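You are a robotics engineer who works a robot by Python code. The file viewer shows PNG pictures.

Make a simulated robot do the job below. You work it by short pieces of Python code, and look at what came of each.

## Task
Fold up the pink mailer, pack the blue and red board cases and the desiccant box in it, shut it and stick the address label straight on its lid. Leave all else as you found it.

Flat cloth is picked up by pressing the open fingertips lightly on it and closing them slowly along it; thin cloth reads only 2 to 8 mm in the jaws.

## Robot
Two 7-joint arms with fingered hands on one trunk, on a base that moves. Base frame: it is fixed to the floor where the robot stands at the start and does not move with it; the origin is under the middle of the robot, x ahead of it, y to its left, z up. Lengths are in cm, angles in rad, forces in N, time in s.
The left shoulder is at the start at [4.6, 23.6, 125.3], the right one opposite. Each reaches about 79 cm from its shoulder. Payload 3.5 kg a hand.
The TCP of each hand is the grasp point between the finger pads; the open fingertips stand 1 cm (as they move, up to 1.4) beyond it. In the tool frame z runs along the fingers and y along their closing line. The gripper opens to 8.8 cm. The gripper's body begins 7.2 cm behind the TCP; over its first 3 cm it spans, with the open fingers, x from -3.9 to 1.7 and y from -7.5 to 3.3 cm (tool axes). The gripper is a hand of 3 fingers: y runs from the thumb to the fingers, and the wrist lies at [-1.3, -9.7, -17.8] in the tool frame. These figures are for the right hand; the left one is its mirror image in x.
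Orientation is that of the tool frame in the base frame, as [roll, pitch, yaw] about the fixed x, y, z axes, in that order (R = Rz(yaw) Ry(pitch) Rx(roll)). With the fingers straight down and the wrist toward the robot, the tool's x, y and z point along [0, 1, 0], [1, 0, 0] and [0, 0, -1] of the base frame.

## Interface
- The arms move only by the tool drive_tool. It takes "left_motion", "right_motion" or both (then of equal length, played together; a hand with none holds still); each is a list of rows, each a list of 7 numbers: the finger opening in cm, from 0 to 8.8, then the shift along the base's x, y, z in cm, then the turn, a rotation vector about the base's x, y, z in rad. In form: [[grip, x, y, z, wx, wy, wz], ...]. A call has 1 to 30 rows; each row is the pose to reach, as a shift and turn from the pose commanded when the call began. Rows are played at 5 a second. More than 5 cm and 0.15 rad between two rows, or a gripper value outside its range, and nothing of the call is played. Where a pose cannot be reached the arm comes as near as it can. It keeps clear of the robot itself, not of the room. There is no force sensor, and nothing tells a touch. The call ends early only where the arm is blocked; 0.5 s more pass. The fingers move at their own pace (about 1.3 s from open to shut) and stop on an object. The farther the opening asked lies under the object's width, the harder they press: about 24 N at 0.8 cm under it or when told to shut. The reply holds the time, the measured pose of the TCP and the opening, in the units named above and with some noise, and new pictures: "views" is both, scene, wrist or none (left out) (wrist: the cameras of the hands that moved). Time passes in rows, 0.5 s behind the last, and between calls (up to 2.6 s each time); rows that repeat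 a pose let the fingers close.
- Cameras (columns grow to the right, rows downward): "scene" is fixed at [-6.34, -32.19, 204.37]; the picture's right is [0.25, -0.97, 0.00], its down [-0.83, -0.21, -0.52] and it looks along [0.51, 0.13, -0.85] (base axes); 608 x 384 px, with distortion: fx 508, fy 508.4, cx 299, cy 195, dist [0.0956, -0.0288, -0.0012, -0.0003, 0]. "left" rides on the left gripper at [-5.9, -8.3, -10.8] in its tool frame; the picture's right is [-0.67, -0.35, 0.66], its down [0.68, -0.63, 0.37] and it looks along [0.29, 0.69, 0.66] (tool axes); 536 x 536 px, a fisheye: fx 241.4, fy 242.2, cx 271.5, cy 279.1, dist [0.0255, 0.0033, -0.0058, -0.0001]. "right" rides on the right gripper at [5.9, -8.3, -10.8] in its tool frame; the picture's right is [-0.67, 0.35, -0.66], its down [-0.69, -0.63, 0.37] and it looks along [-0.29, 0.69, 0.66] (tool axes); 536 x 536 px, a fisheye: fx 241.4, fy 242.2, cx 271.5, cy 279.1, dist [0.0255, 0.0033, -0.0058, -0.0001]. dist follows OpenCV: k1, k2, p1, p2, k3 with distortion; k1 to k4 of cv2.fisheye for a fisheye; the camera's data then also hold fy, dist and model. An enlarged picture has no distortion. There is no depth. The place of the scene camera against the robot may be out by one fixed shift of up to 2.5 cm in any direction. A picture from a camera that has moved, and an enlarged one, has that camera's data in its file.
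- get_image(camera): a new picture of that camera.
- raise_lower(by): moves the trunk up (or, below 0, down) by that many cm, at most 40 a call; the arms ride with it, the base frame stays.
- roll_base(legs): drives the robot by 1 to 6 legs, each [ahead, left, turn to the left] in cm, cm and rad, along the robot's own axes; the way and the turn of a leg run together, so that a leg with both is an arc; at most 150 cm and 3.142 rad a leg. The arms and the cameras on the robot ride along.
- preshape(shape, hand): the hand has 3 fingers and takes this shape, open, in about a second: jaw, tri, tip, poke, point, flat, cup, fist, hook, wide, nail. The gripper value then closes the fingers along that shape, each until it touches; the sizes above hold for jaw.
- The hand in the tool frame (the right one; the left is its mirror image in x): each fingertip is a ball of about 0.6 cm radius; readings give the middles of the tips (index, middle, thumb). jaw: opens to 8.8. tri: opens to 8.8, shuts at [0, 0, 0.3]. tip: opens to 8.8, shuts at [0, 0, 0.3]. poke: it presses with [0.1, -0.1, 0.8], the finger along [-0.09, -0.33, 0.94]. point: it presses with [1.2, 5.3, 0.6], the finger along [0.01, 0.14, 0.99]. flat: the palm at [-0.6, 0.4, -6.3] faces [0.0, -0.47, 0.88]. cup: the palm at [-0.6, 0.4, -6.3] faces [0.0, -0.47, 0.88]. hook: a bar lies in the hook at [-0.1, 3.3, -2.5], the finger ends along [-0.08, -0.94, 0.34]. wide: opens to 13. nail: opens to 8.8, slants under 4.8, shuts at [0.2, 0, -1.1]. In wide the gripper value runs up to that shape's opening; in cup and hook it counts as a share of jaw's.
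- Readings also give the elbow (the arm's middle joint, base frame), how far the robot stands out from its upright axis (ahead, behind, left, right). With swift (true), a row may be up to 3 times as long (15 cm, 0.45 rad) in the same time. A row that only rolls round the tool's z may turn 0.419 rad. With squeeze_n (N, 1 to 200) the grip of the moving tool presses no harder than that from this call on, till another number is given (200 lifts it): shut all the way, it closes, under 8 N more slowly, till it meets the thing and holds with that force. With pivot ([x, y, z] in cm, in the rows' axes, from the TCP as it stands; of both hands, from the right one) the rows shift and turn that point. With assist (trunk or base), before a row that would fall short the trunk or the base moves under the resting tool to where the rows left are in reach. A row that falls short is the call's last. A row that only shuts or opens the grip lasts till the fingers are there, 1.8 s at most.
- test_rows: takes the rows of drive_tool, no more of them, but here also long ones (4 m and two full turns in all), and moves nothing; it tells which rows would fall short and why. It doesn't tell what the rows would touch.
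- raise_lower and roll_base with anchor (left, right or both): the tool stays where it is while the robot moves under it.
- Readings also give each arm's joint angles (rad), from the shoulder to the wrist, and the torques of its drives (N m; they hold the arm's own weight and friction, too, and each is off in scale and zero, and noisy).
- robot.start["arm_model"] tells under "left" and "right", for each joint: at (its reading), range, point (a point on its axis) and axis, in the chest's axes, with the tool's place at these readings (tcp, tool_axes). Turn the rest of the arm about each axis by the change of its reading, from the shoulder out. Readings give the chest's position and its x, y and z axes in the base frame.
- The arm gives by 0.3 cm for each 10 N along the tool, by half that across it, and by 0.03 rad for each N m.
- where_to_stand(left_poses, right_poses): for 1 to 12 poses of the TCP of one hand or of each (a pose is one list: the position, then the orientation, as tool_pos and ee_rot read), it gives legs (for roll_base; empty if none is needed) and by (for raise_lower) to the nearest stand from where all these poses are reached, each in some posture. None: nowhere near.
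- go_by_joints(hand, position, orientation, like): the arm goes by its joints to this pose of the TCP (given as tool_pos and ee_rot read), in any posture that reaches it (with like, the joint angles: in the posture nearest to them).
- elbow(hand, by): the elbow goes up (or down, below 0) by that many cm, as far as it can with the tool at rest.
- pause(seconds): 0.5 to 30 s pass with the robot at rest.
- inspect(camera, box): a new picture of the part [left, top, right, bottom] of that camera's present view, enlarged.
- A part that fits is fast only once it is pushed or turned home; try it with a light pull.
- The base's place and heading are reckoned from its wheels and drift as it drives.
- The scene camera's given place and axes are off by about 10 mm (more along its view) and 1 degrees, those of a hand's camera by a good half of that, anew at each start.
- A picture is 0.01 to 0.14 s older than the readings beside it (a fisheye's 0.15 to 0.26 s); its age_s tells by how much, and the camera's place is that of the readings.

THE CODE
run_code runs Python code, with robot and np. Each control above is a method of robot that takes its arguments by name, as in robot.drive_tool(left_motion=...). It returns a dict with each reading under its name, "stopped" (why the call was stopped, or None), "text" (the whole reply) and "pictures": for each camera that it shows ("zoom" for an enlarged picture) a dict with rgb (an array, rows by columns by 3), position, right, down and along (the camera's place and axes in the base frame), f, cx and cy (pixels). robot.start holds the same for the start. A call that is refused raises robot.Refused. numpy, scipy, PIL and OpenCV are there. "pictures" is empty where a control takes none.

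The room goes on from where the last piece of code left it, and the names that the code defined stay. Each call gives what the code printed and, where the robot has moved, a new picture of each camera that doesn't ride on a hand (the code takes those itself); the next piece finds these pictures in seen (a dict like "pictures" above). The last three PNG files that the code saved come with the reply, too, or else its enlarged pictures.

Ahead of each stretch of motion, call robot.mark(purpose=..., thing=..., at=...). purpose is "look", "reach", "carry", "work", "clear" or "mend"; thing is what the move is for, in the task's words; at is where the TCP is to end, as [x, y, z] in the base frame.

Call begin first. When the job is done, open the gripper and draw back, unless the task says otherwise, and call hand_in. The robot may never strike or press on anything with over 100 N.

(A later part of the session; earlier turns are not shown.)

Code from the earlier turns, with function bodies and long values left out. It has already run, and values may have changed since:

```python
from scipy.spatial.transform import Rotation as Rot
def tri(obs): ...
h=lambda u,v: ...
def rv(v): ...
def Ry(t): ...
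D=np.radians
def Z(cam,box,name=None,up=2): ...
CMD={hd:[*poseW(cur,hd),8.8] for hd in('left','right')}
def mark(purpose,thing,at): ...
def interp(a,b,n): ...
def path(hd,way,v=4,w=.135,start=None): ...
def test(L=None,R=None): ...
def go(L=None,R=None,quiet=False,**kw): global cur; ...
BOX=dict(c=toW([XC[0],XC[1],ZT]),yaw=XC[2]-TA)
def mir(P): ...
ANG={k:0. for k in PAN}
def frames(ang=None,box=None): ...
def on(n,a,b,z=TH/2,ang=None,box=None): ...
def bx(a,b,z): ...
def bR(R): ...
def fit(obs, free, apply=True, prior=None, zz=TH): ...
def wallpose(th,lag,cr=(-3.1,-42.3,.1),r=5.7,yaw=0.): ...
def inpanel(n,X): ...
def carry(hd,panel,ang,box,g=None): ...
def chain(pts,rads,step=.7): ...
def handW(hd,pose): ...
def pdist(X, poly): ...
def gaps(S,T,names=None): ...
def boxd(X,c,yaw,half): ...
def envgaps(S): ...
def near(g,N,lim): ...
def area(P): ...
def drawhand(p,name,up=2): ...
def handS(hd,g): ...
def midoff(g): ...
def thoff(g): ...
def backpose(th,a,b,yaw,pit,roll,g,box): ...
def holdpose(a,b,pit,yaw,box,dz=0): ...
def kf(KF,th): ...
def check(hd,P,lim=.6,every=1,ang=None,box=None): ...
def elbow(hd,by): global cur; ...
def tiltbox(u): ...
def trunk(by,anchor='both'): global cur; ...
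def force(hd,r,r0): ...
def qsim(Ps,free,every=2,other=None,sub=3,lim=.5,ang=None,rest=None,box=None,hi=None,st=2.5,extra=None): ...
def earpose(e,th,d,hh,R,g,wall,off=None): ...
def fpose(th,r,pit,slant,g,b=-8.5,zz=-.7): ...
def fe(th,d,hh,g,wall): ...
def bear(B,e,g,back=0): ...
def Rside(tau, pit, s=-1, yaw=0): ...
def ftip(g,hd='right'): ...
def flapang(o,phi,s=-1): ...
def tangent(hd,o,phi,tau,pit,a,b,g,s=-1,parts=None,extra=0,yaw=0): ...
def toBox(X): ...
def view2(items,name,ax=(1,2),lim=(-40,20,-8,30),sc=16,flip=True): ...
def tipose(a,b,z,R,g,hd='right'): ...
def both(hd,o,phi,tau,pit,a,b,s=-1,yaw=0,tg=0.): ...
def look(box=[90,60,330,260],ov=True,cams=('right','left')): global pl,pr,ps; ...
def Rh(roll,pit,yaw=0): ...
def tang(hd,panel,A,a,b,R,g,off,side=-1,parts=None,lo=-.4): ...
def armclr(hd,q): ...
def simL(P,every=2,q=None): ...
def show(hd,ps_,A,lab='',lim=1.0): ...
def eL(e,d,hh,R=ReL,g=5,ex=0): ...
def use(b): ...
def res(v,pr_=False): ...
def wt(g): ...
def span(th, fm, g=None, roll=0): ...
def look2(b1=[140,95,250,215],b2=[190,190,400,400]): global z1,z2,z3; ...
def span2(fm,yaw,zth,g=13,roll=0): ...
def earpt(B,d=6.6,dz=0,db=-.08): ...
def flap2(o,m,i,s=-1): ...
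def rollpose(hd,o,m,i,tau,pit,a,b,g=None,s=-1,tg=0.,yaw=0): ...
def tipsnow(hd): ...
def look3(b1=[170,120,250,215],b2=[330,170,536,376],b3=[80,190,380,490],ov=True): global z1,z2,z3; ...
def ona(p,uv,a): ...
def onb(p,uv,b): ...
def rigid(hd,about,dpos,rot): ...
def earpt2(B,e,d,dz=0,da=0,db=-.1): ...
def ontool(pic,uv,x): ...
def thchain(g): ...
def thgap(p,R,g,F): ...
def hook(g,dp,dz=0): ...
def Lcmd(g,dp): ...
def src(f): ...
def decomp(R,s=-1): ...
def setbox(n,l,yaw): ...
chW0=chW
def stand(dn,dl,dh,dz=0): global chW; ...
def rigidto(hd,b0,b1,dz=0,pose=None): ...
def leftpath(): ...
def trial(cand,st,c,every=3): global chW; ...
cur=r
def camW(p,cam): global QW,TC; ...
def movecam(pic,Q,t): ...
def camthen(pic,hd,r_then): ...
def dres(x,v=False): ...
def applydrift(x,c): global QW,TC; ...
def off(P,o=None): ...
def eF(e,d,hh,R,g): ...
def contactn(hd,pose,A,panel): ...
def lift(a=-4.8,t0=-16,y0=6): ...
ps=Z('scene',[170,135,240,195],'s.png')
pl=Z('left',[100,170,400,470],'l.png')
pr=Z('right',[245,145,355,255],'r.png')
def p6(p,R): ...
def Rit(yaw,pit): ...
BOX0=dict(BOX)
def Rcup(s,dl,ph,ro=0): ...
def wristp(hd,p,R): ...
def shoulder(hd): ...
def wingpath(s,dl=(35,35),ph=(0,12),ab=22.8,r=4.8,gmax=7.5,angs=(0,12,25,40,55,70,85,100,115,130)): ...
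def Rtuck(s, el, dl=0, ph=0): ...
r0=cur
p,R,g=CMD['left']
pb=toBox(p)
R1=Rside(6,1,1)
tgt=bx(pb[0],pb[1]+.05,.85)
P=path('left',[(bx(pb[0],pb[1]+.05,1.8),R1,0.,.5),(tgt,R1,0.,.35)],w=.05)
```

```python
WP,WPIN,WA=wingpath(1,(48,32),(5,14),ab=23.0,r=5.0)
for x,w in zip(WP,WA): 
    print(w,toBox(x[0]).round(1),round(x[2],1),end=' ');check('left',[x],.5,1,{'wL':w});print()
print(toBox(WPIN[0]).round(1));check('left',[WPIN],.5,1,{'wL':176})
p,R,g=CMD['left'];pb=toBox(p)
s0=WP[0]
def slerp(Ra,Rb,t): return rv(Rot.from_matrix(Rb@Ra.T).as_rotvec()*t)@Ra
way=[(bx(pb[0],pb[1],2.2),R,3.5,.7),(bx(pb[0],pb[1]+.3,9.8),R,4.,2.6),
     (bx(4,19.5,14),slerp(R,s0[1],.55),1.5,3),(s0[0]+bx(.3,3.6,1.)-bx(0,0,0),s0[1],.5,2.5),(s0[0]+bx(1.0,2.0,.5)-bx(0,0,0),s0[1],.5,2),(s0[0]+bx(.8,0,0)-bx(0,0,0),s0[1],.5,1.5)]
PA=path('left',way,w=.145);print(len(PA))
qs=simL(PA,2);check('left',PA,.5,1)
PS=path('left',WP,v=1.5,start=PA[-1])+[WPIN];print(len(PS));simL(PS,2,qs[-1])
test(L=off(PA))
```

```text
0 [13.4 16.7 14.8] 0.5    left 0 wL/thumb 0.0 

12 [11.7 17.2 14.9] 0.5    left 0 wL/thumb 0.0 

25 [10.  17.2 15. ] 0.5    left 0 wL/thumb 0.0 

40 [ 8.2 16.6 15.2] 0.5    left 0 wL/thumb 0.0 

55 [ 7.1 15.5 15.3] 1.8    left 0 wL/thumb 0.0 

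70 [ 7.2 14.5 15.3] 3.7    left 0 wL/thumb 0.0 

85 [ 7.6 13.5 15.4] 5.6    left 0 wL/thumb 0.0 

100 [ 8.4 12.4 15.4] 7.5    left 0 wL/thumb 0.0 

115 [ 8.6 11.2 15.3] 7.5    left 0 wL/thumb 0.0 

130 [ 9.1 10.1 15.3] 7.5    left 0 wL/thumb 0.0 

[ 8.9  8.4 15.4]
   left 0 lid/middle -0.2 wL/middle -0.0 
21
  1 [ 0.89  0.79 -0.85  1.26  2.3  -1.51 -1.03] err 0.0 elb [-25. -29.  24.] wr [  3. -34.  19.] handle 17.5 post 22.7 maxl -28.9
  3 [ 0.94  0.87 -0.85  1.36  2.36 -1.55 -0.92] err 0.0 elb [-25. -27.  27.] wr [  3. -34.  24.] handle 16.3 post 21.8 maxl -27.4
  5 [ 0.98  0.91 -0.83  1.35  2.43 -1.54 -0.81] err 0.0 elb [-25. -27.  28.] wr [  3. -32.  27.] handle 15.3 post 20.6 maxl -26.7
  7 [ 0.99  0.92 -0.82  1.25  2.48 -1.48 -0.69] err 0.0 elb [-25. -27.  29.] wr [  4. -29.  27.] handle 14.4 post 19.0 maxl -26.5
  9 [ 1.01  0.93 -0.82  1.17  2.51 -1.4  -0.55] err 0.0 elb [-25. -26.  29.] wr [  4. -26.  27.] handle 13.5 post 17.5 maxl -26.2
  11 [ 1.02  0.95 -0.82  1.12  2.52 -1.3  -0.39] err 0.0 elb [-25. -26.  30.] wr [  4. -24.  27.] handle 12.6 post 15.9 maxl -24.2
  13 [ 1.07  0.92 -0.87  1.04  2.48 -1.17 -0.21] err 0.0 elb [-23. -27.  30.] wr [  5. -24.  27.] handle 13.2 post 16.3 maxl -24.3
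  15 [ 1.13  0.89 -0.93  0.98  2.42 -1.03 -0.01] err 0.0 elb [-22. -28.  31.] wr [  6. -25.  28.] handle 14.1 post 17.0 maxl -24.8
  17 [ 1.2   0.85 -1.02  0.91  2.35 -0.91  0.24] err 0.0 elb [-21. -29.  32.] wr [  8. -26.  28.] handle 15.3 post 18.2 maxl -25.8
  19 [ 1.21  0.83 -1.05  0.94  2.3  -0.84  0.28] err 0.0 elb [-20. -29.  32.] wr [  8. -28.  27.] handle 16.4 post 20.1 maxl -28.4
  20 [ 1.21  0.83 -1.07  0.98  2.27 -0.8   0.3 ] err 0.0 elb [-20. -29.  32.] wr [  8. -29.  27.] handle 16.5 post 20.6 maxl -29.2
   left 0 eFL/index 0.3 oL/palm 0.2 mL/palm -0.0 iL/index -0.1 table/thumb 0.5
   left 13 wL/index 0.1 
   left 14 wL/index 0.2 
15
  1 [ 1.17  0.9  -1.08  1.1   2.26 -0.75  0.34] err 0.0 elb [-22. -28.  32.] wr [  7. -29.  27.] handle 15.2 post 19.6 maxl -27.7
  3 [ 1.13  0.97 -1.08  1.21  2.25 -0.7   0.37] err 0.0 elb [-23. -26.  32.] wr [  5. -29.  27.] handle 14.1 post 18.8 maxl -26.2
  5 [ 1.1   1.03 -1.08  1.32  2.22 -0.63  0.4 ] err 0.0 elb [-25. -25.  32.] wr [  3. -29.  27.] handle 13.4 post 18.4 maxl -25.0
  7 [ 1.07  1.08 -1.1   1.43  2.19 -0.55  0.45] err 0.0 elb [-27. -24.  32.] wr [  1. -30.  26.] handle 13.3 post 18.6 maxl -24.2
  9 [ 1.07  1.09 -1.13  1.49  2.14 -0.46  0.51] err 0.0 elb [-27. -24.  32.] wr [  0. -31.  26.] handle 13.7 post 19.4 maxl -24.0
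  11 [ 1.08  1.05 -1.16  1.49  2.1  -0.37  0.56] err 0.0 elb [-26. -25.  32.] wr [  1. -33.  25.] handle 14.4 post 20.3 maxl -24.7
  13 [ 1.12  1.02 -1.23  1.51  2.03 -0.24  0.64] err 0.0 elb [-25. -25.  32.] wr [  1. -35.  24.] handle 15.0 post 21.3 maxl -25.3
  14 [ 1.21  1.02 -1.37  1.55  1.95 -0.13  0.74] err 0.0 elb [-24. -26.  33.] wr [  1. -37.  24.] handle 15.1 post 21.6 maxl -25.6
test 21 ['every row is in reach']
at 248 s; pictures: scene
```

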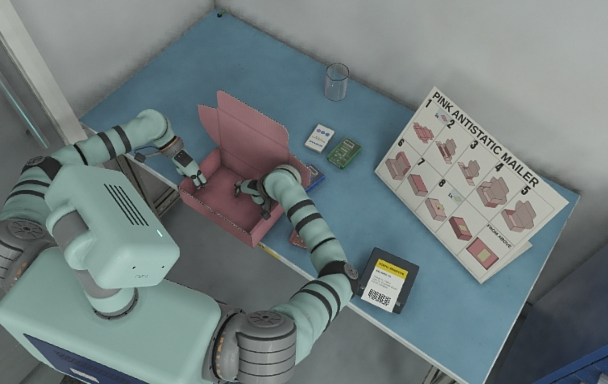

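```python
def contact(hd,ps_,panel,A):
    T=frames(A);S,N=handW(hd,ps_);gp=gaps(S,T,[panel])[panel];i=gp.argmin()
    return N[i],((S[i,:3]-T[panel][1])@T[panel][0]).round(1)
sl=shoulder('left')
for dl in (15,25,35,45):
  for ph in (-15,-8,0,8):
    o=[]
    for ab,r in((21.5,4.9),(22.5,5.6),(22.5,5.0)):
        R=Rcup(1,dl,ph);x=tang('left','wL',{'wL':0},ab,11.5+r,R,.5,thoff(.5),-1,None)
        nm,c=contact('left',x,'wL',{'wL':0})
        o.append('%s a%.1f %s %s d%.1f'%((ab,r),toBox(x[0])[0],nm,c[:2],np.linalg.norm(wristp('left',*x[:2])-sl)))
    print(dl,ph,' | '.join(o))
```

```text
15 -15 (21.5, 4.9) a11.9 thumb [21.9 18.5] d63.6 | (22.5, 5.6) a11.8 thumb [22.8 18.7] d63.6 | (22.5, 5.0) a12.2 thumb [22.9 18.6] d63.6
15 -8 (21.5, 4.9) a12.2 thumb [21.9 18.4] d61.7 | (22.5, 5.6) a12.1 thumb [22.9 19.1] d61.6 | (22.5, 5.0) a12.4 thumb [22.9 18.5] d61.6
15 0 (21.5, 4.9) a12.6 thumb [21.9 18.1] d59.4 | (22.5, 5.6) a12.5 thumb [22.9 18.8] d59.4 | (22.5, 5.0) a12.7 thumb [23.  18.9] d59.3
15 8 (21.5, 4.9) a13.0 thumb [22.  18.5] d57.3 | (22.5, 5.6) a12.8 thumb [22.8 18.6] d57.1 | (22.5, 5.0) a13.1 thumb [23.  18.6] d57.1
25 -15 (21.5, 4.9) a12.1 thumb [22.2 18.4] d62.3 | (22.5, 5.6) a11.9 thumb [23.  18.6] d62.2 | (22.5, 5.0) a12.2 thumb [23.2 18.5] d62.2
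25 -8 (21.5, 4.9) a12.4 thumb [22.2 18.3] d60.4 | (22.5, 5.6) a12.2 thumb [23.2 19. ] d60.3 | (22.5, 5.0) a12.5 thumb [23.2 18.4] d60.2
25 0 (21.5, 4.9) a12.8 thumb [22.4 18.6] d58.2 | (22.5, 5.6) a12.6 thumb [23.1 18.7] d58.1 | (22.5, 5.0) a12.9 thumb [23.4 18.7] d58.1
25 8 (21.5, 4.9) a13.2 thumb [22.7 18.9] d56.1 | (22.5, 5.6) a12.9 thumb [23.4 19.1] d55.8 | (22.5, 5.0) a13.2 thumb [23.4 18.5] d55.9
35 -15 (21.5, 4.9) a12.2 thumb [22.5 18.3] d60.8 | (22.5, 5.6) a12.0 thumb [23.5 19. ] d60.7 | (22.5, 5.0) a12.3 thumb [23.5 18.4] d60.7
35 -8 (21.5, 4.9) a12.6 thumb [22.8 18.6] d59.0 | (22.5, 5.6) a12.4 thumb [23.4 18.8] d58.9 | (22.5, 5.0) a12.6 thumb [23.8 18.7] d58.8
35 0 (21.5, 4.9) a12.9 thumb [22.8 18.4] d56.9 | (22.5, 5.6) a12.7 thumb [23.4 18.6] d56.8 | (22.5, 5.0) a13.0 thumb [23.8 18.5] d56.8
35 8 (21.5, 4.9) a13.3 thumb [23.2 18.6] d54.9 | (22.5, 5.6) a13.0 thumb [23.8 18.8] d54.8 | (22.5, 5.0) a13.3 thumb [24.2 18.7] d54.7
45 -15 (21.5, 4.9) a12.4 thumb [23.2 18.5] d59.2 | (22.5, 5.6) a12.2 thumb [23.7 18.8] d59.1 | (22.5, 5.0) a12.5 thumb [24.2 18.6] d59.1
45 -8 (21.5, 4.9) a12.7 thumb [23.1 18.4] d57.5 | (22.5, 5.6) a12.5 thumb [23.7 18.6] d57.5 | (22.5, 5.0) a12.7 thumb [24.1 18.5] d57.4
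45 0 (21.5, 4.9) a13.0 thumb [23.6 18.6] d55.7 | (22.5, 5.6) a12.8 thumb [24.1 18.8] d55.6 | (22.5, 5.0) a13.1 thumb [24.6 18.7] d55.5
45 8 (21.5, 4.9) a13.4 thumb [24.5 19.2] d53.9 | (22.5, 5.6) a13.1 thumb [24.1 18.6] d53.7 | (22.5, 5.0) a13.4 thumb [25.1 18.8] d53.7
at 248 s; pictures: none, as the robot has not moved
```

```python
def wingpath(s,dl=(35,35),ph=(0,12),ab=(21.8,23),r=5.0,gmax=7.0,angs=(0,12,25,40,55,70,85,100,115,130)):
    hd='left' if s>0 else 'right';pn='wL' if s>0 else 'wR';out=[]
    for w in angs:
        g=float(np.interp(w,[45,105],[.5,gmax]));u=w/130
        R=Rcup(s,dl[0]+(dl[1]-dl[0])*u,ph[0]+(ph[1]-ph[0])*u)
        out.append(tang(hd,pn,{pn:w},np.interp(w,[0,70],ab),s*(11.5+r),R,g,thoff(g),-1,['thumb']))
    R=out[-1][1]
    pin=(on('lid',ab[1]+.3,s*8.3,.35)-R@np.array([0,0,.3]),R,.5)
    return out,pin,angs
WP,WPIN,WA=wingpath(1,(45,32),(5,12))
s0=WP[0];dv=lambda a,b,z:bx(a,b,z)-bx(0,0,0)
p,R,g=CMD['left'];pb=toBox(p)
way=[(bx(pb[0],pb[1],2.2),R,3.5,.7),(bx(pb[0],pb[1]+.3,9.8),R,4.,2.7),
     (bx(3,20.,13.5),slerp(R,s0[1],.55),1.5,3),(s0[0]+dv(-1.,4.6,.6),s0[1],.5,2.5),(s0[0]+dv(.8,2.6,.3),s0[1],.5,2),(s0[0]+dv(.7,0,0),s0[1],.5,1.5)]
PA=path('left',way,w=.145);print(len(PA))
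check('left',PA,.8,1)
pR=CMD['right'];PR=interp(tuple(pR),(pR[0]-[0,0,.2],pR[1],pR[2]),3)
if test(L=off(PA),R=PR):
    mark('reach','pink mailer (left wing of the lid)',PA[-1][0])
    r0=cur
    go(L=off(PA),R=PR)
    print(force('right',cur,r0))
    look(box=[130,85,310,225])
```

```text
22
   left 0 base/index 0.6 eFL/index 0.3 oL/palm 0.2 mL/palm -0.0 iL/index -0.1 table/thumb 0.5
   left 1 mL/index 0.5 iL/index 0.5 
   left 2 iL/index 0.8 
   left 3 iL/index 0.7 
   left 21 wL/thumb 0.6 
test 22 ['every row is in reach']
  msg ["left joints allow a turn about the tool's z of: [0.524, -1.396]", "right joints allow a turn about the tool's z of: [1.92, -1.047]"]
t 255.5
  left W [ 18.82 -41.3   13.52] err [ 0.12 -0.18  0.05] [ 0.  -0.1  0.1] open 0.52 elb [-21. -29.  30.] 
     q [1.141, 0.822, -1.005, 0.988, 2.293, -0.803, 0.258] tq [15.89, 5.83, 4.79, 1.42, 0.3, 0.25, 0.0]
  right W [  7.63 -61.73   1.06] err [0.15 0.03 0.64] [ 0.7 -0.3  0.3] open 7.74 elb [ -5. -97.  19.] 
     q [0.888, 0.428, -0.84, 1.389, 1.508, -1.201, -0.22] tq [4.14, 5.46, -1.3, -0.63, -0.93, -1.72, -0.1]
[-2.13 -4.9   4.75]
at 257 s; pictures: scene, r.png, s.png, l.png
```

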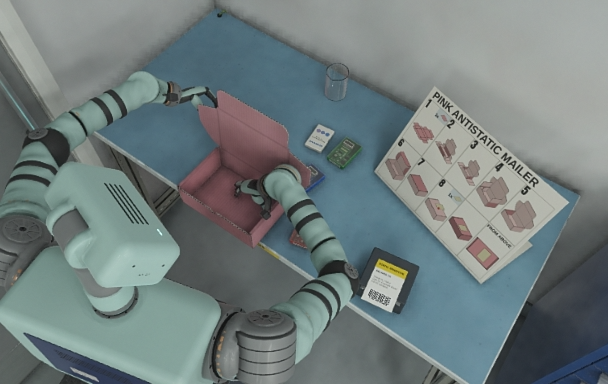

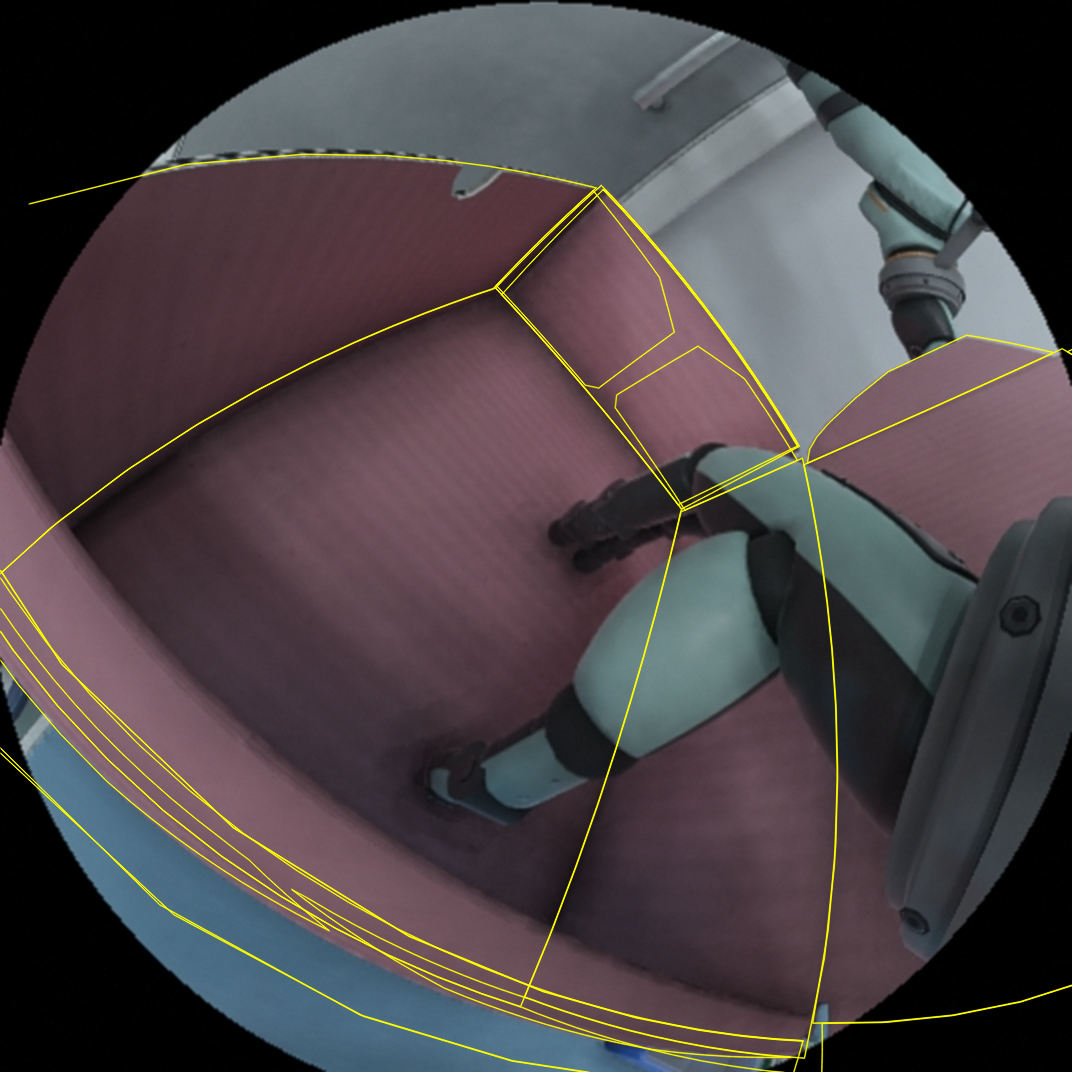

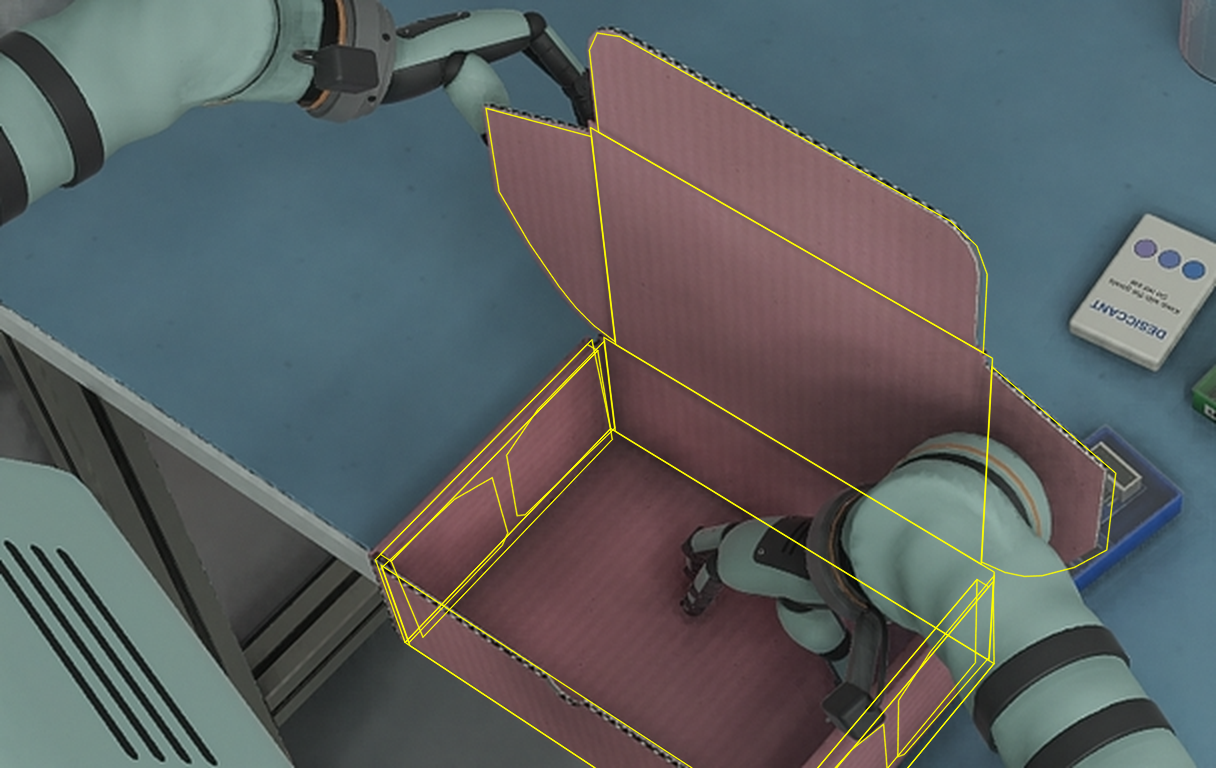

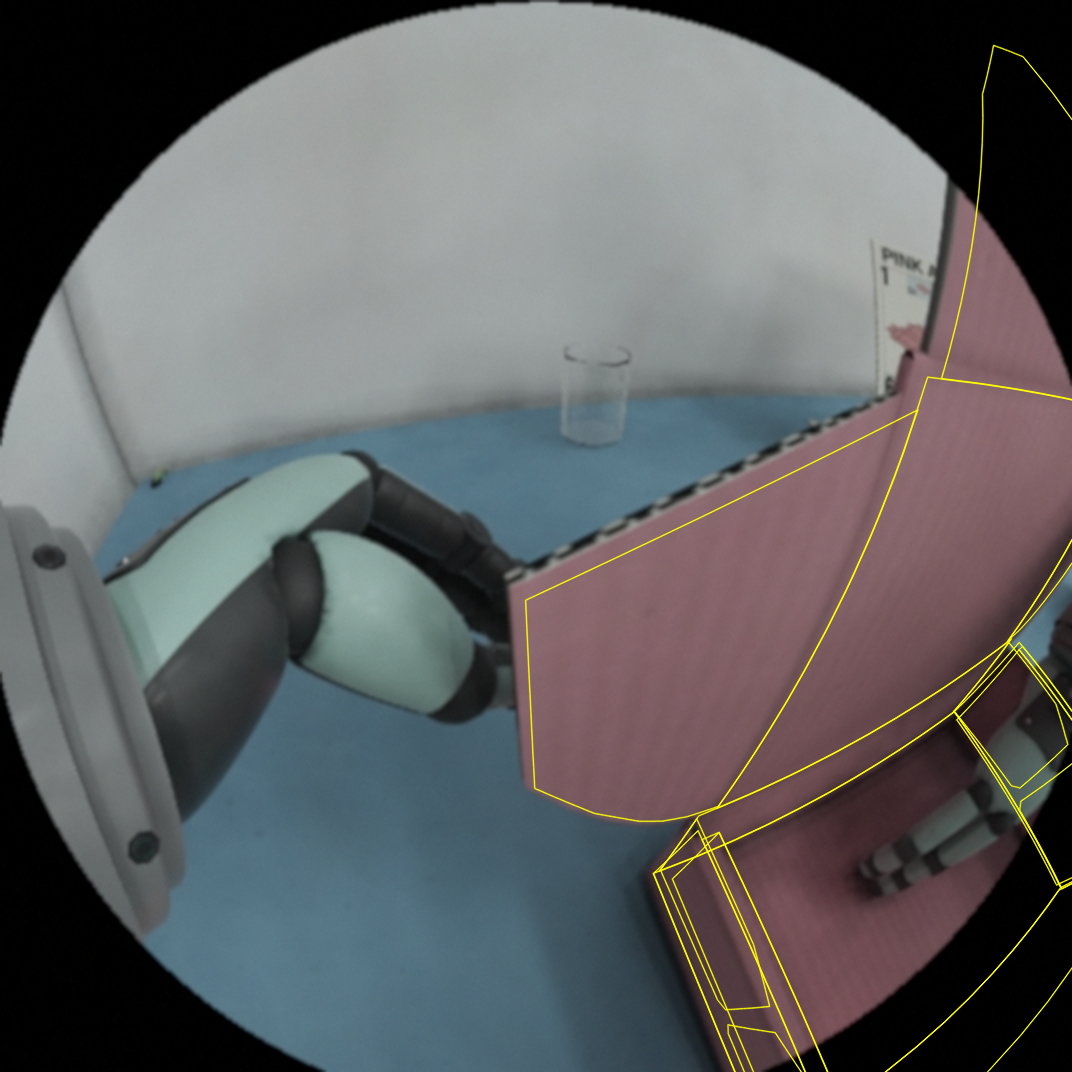

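```python
sh=lambda P,d:[(x[0]+d,)+tuple(x[1:]) for x in P]
OFFL=np.array([.2,-.17,.08])
PS=sh(path('left',WP,v=1.4,start=PA[-1]),dv(0,.2,0));print(len(PS))
if test(L=off(PS)):
    mark('work','pink mailer (left wing of the lid)',PS[-1][0])
    r0=cur
    go(L=off(PS))
    print(force('left',cur,r0),force('right',cur,r0))
    ANG['wL']=130
    look(box=[130,85,310,225])
```

```text
14
test 14 ['every row is in reach']
  msg ["left joints allow a turn about the tool's z of: [1.396, -2.094]"]
t 263.1
  left W [ 14.31 -47.82  15.44] err [ 0.45 -0.01  0.22] [ 0.3 -0.2 -0.2] open 7.31 elb [-25. -25.  31.] 
     q [1.065, 1.007, -1.134, 1.497, 2.087, -0.326, 0.569] tq [13.31, 4.7, 5.64, 1.73, 0.17, 0.27, -0.02]
  right W [  7.62 -61.71   1.06] err [0.15 0.05 0.64] [ 0.8 -0.3  0.2] open 7.79 elb [ -5. -97.  20.] 
     q [0.888, 0.429, -0.84, 1.391, 1.506, -1.199, -0.216] tq [4.13, 5.66, -1.53, -0.7, -1.05, -1.85, -0.26]
[0.11 1.05 1.96] [-0.05  0.31  0.18]
at 265 s; pictures: scene, r.png, s.png, l.png
```

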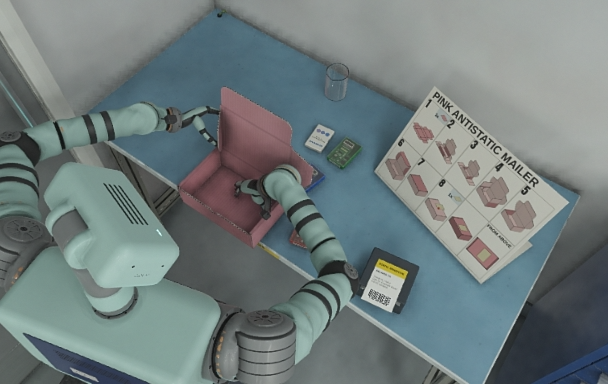

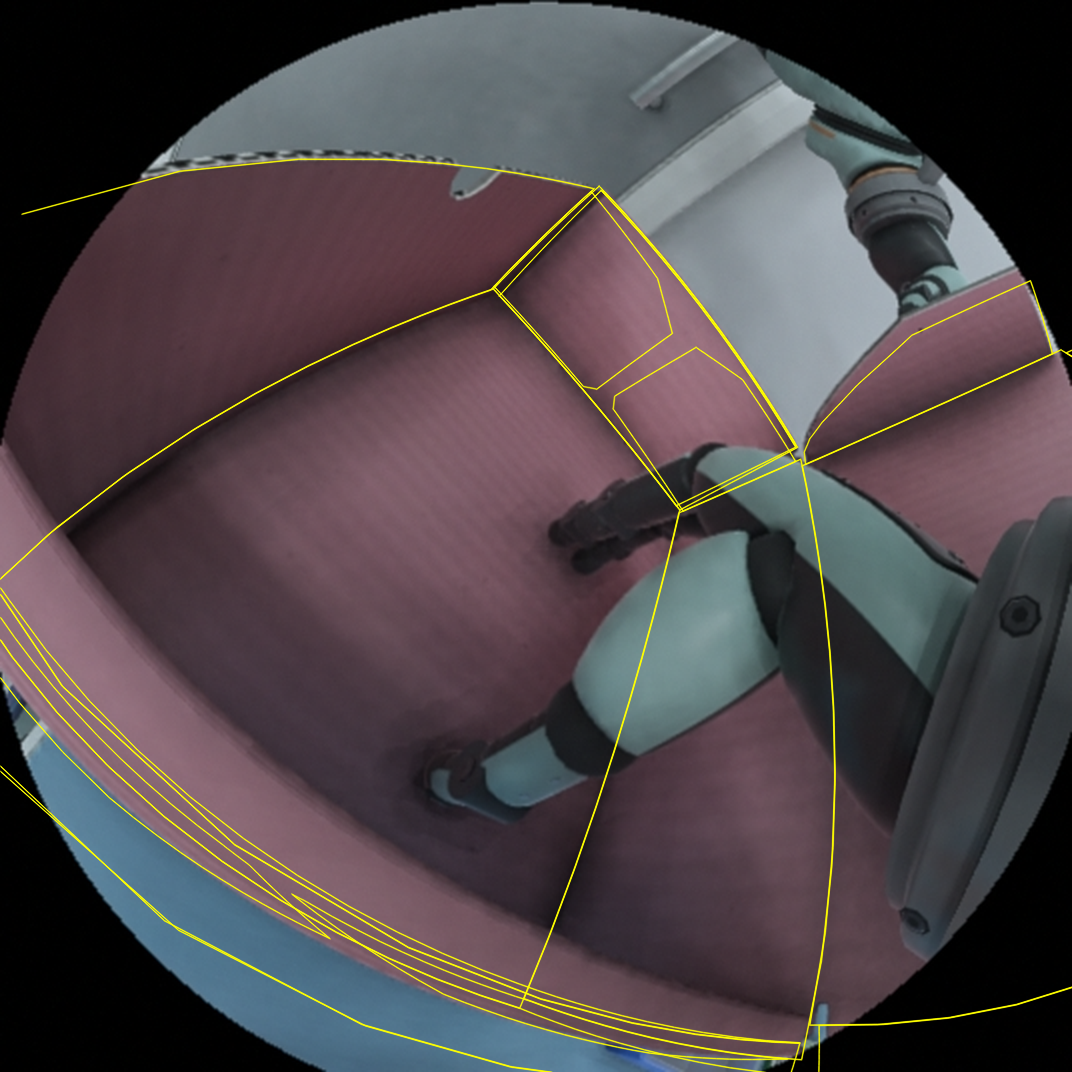

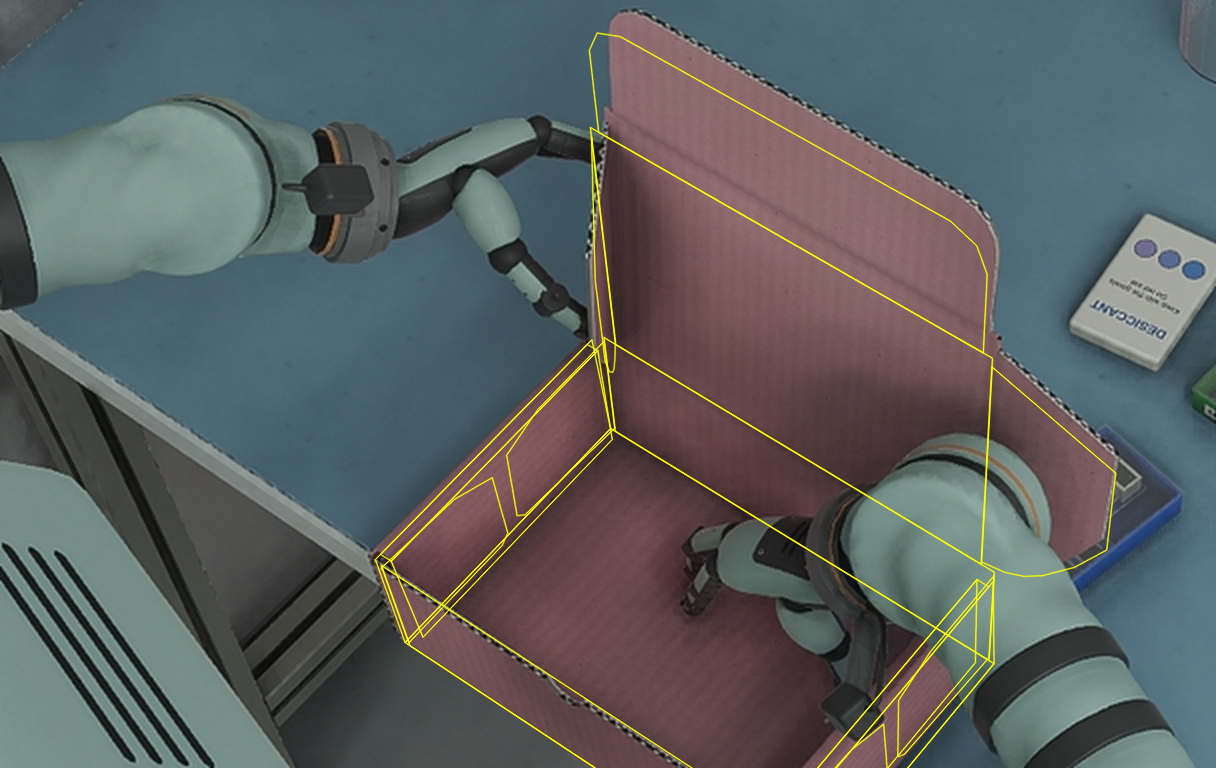

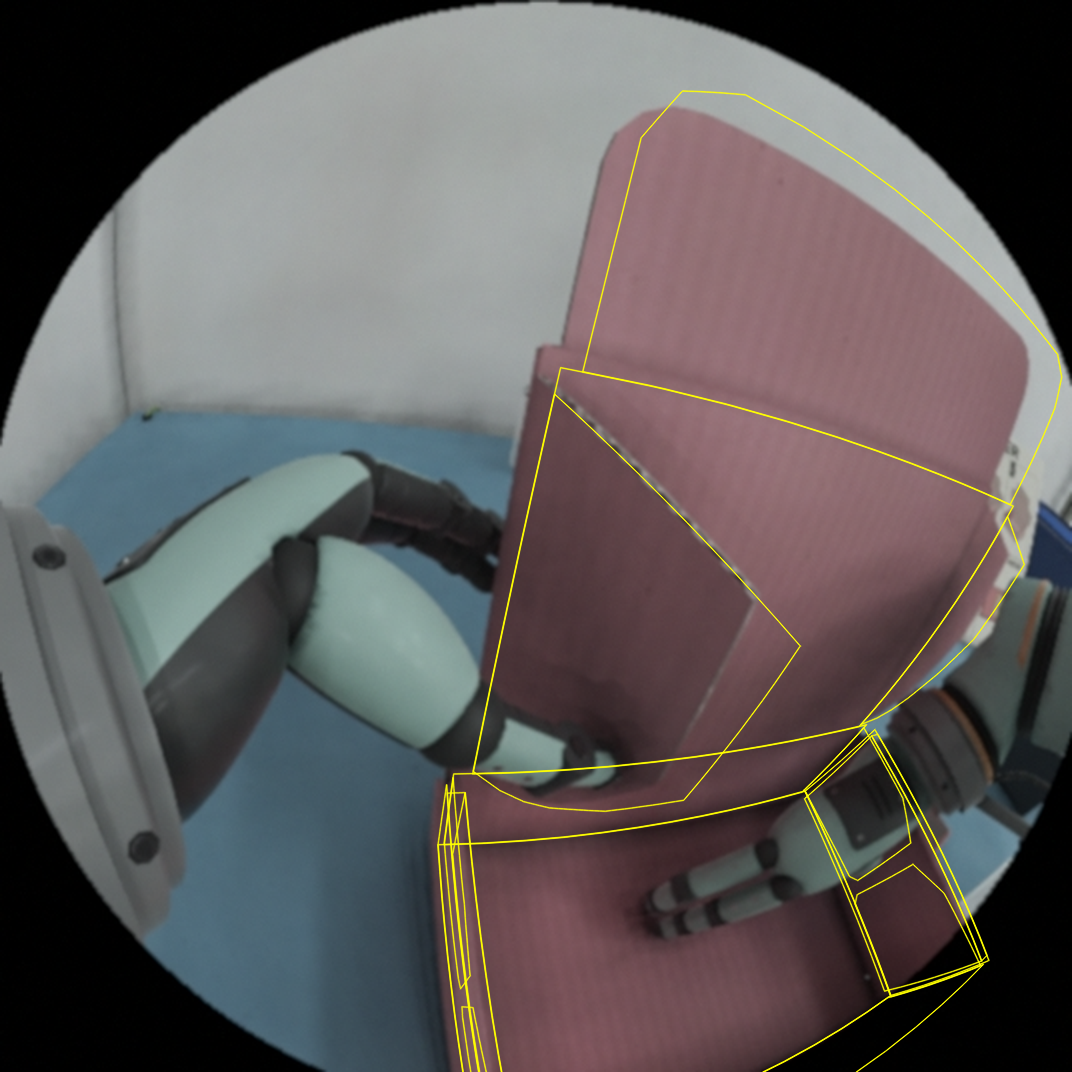

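```python
obs=[(pl,(541,346),'lid',31.5,11.5),(pl,(755,601),'wL',28.55,18.33),(pl,(659,778),'wL',22.75,18.33),(pl,(546,380),'wL',30.9,11.5),
     (ps,(606,109),'lid',31.5,11.5),(ps,(588,257),'wL',28.55,18.33),(ps,(1113,430),'wR',28.55,-18.33),(ps,(1000,337),'lid',31.5,-11.5),(pr,(901,320),'wL',22.75,18.33),(pr,(1017,267),'wL',28.55,18.33)]
fit(obs,['lid','wL','l','z'],apply=False)
fit(obs,['B','lid','wL','l','yaw'],apply=False)
for nm,o in(('lidTL',[(pl,h(541,346)),(ps,h(606,109))]),('wtop',[(pl,h(755,601)),(ps,h(588,257)),(pr,h(1017,267))]),('wlow',[(pl,h(659,778)),(pr,h(901,320))])):
    X,e=tri(o);print(nm,toBox(X),np.round(e,2))
print(toBox(tipsnow('left')))
```

```text
{'lid': -4.7, 'wL': 120.4, 'l': -57.8, 'z': 0.1}
res [0.12 0.12 0.46 0.28 0.21 0.33 1.17 0.1  0.55 0.76]
{'B': 84.0, 'lid': -2.2, 'wL': 120.4, 'l': -57.9, 'yaw': 1.1}
res [0.25 0.21 0.47 0.3  0.23 0.23 1.1  0.24 0.51 0.81]
lidTL [11.12 11.66 23.41] [0.07 0.07]
wtop [ 4.7   8.27 21.26] [0.29 0.43 0.59]
wlow [ 4.05  8.17 15.4 ] [0.49 0.49]
[[13.08 10.47 15.6 ]
 [12.98 11.28 14.4 ]
 [ 4.91  9.15 15.2 ]]
at 267 s; pictures: scene
```

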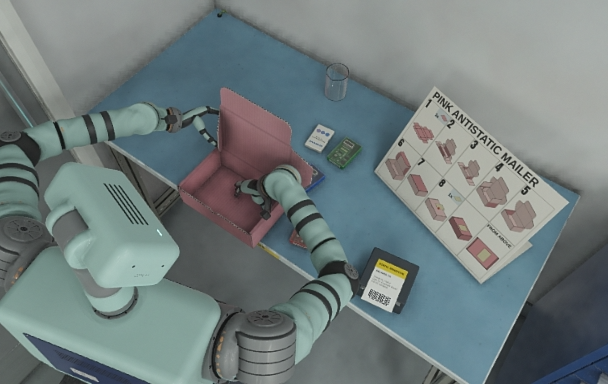

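```python
a0=PS[-1];pin=(WPIN[0]+dv(.1,0,.2),WPIN[1],.4)
P1=interp(a0,pin,6)+[pin]
for i,x in enumerate(P1):
    S,N=handW('left',x);th=toBox(x[0]+x[1]@thoff(x[2]));print(i,th.round(1),round(x[2],1))
mark('work','pink mailer (left wing of the lid)',pin[0])
go(L=off(P1),squeeze_n=15)
ANG['wL']=176
look(box=[130,85,310,225])
```

```text
0 [ 5.5  8.9 15.2] 5.9
1 [ 6.   8.8 15.3] 4.8
2 [ 6.6  8.6 15.3] 3.7
3 [ 7.1  8.5 15.4] 2.6
4 [ 7.6  8.3 15.4] 1.5
5 [ 8.2  8.2 15.5] 0.4
6 [ 8.2  8.2 15.5] 0.4
  msg ["left joints allow a turn about the tool's z of: [1.396, -2.094]"]
t 269.7
  left W [ 14.28 -49.54  15.68] err [ 0.3  -0.22  0.19] [ 0.3 -0.2 -0.2] open 2.75 elb [-25. -26.  32.] 
     q [1.127, 1.011, -1.227, 1.531, 2.011, -0.253, 0.658] tq [15.48, 5.44, 5.49, 1.08, 0.03, 0.64, 0.08]
  right W [  7.62 -61.73   1.05] err [0.14 0.03 0.63] [ 0.7 -0.3 -0. ] open 7.75 elb [ -5. -97.  19.] 
     q [0.888, 0.429, -0.84, 1.391, 1.503, -1.201, -0.211] tq [4.2, 5.14, -1.2, -0.82, -0.87, -1.67, -0.33]
at 272 s; pictures: scene, r.png, s.png, l.png
```

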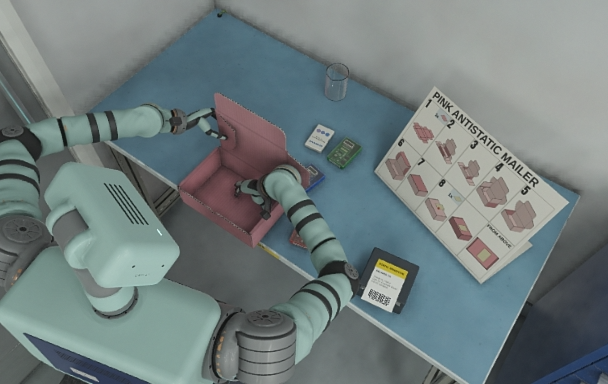

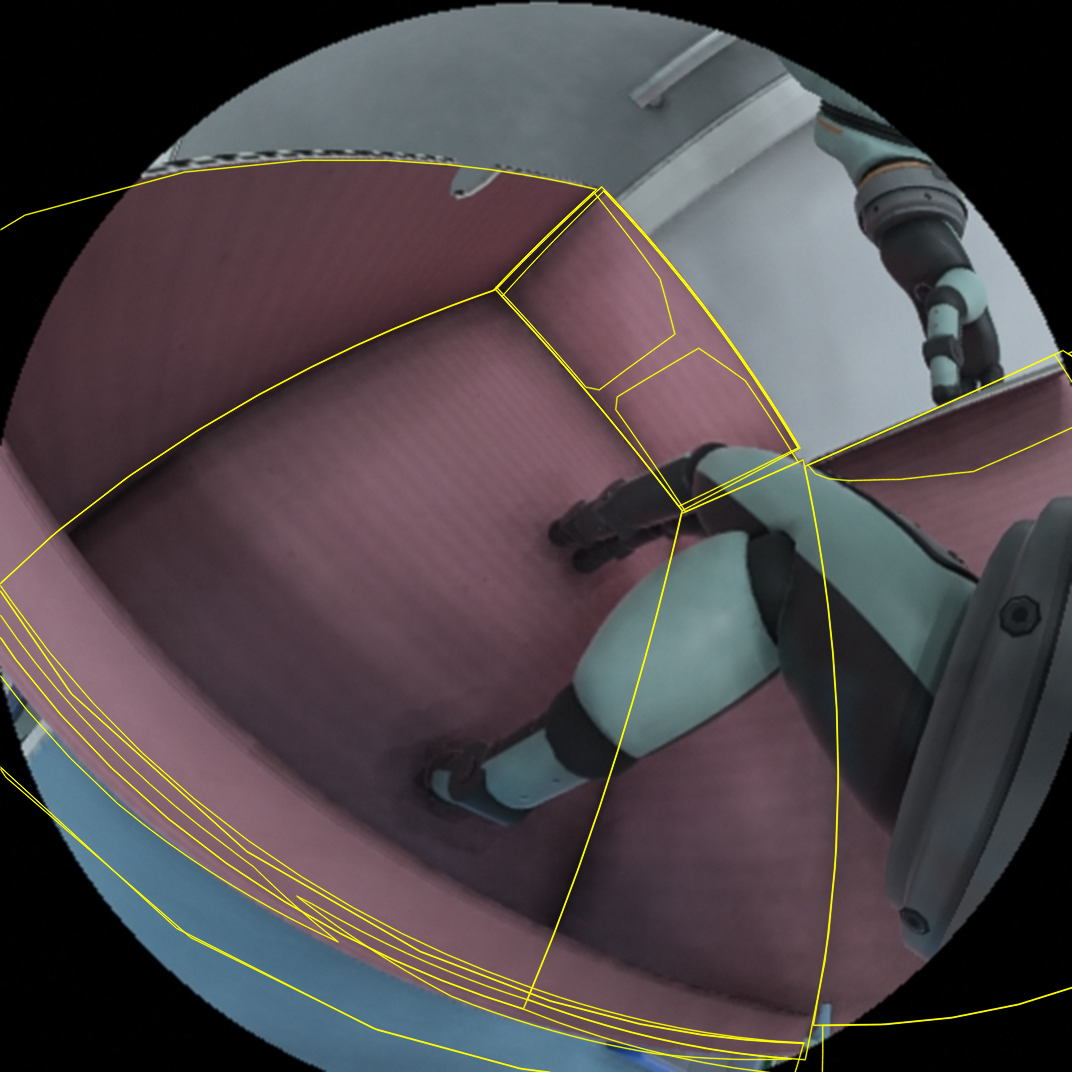

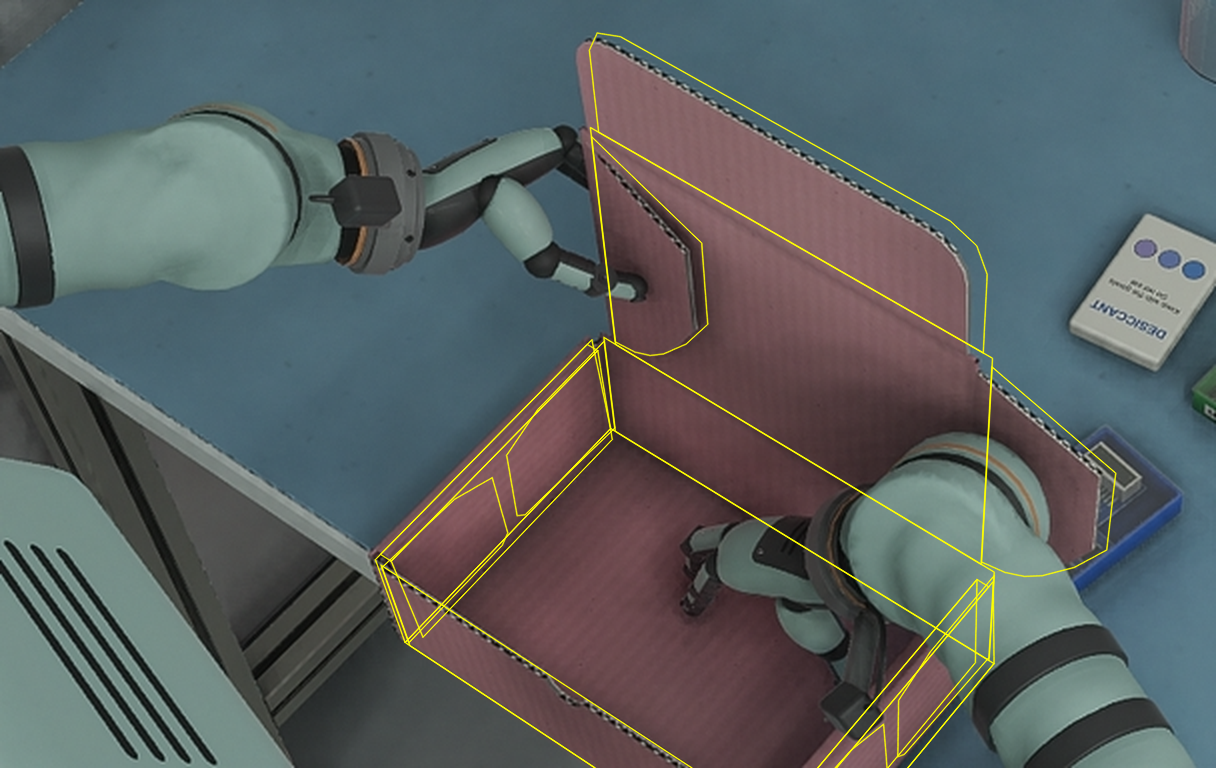

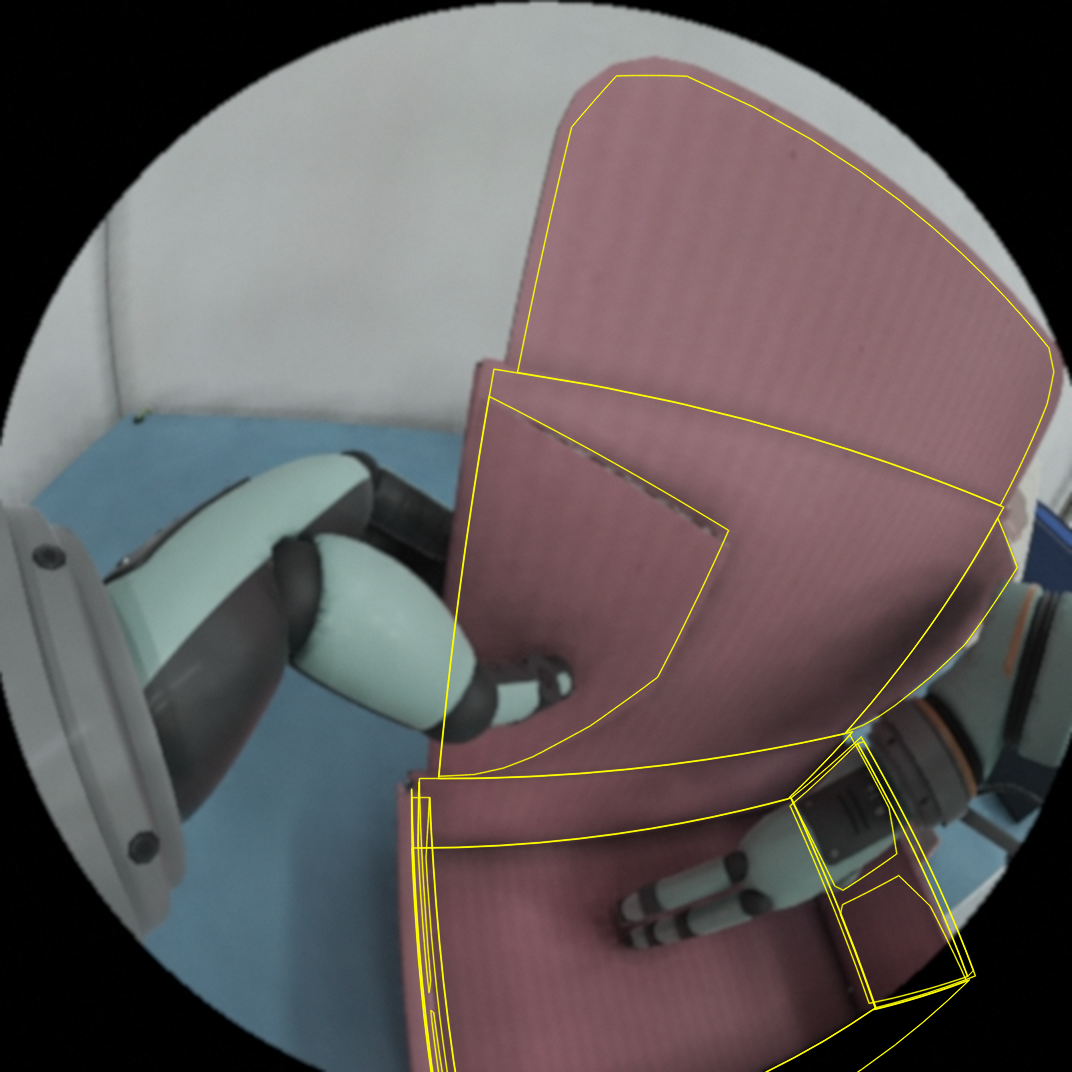

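```python
obs=[(pl,(481,361),'lid',31.5,11.5),(pl,(722,539),'wL',28.55,18.33),(ps,(686,253),'wL',28.55,18.33),(ps,(693,333),'wL',22.75,18.33),(ps,(582,132),'lid',31.5,11.5),(ps,(1097,480),'wR',28.55,-18.33),(ps,(975,358),'lid',31.5,-11.5)]
fit(obs,['B','lid','wL','l'],apply=False)
for nm,o in(('lidTL',[(pl,h(481,361)),(ps,h(582,132))]),('wtop',[(pl,h(722,539)),(ps,h(686,253))])):
    X,e=tri(o);print(nm,toBox(X),np.round(e,2))
print(toBox(tipsnow('left')))
print(ona(ps,(975,358),9.2),ona(ps,(1097,480),9.1),ona(ps,(967,345),9.2))
```

```text
{'B': 93.6, 'lid': -9.9, 'wL': 174.3, 'l': -57.8}
res [0.29 0.16 0.26 0.14 0.22 0.18 0.24]
lidTL [ 9.38 11.7  23.5 ] [0.16 0.16]
wtop [ 8.5   5.08 20.34] [0.2 0.2]
[[ 9.51  8.34 15.9 ]
 [ 9.38  8.94 14.6 ]
 [ 7.89  8.36 15.3 ]]
[  9.2  -11.01  23.63] [  9.1  -17.71  19.91] [  9.2  -10.59  24.25]
at 274 s; pictures: scene
```

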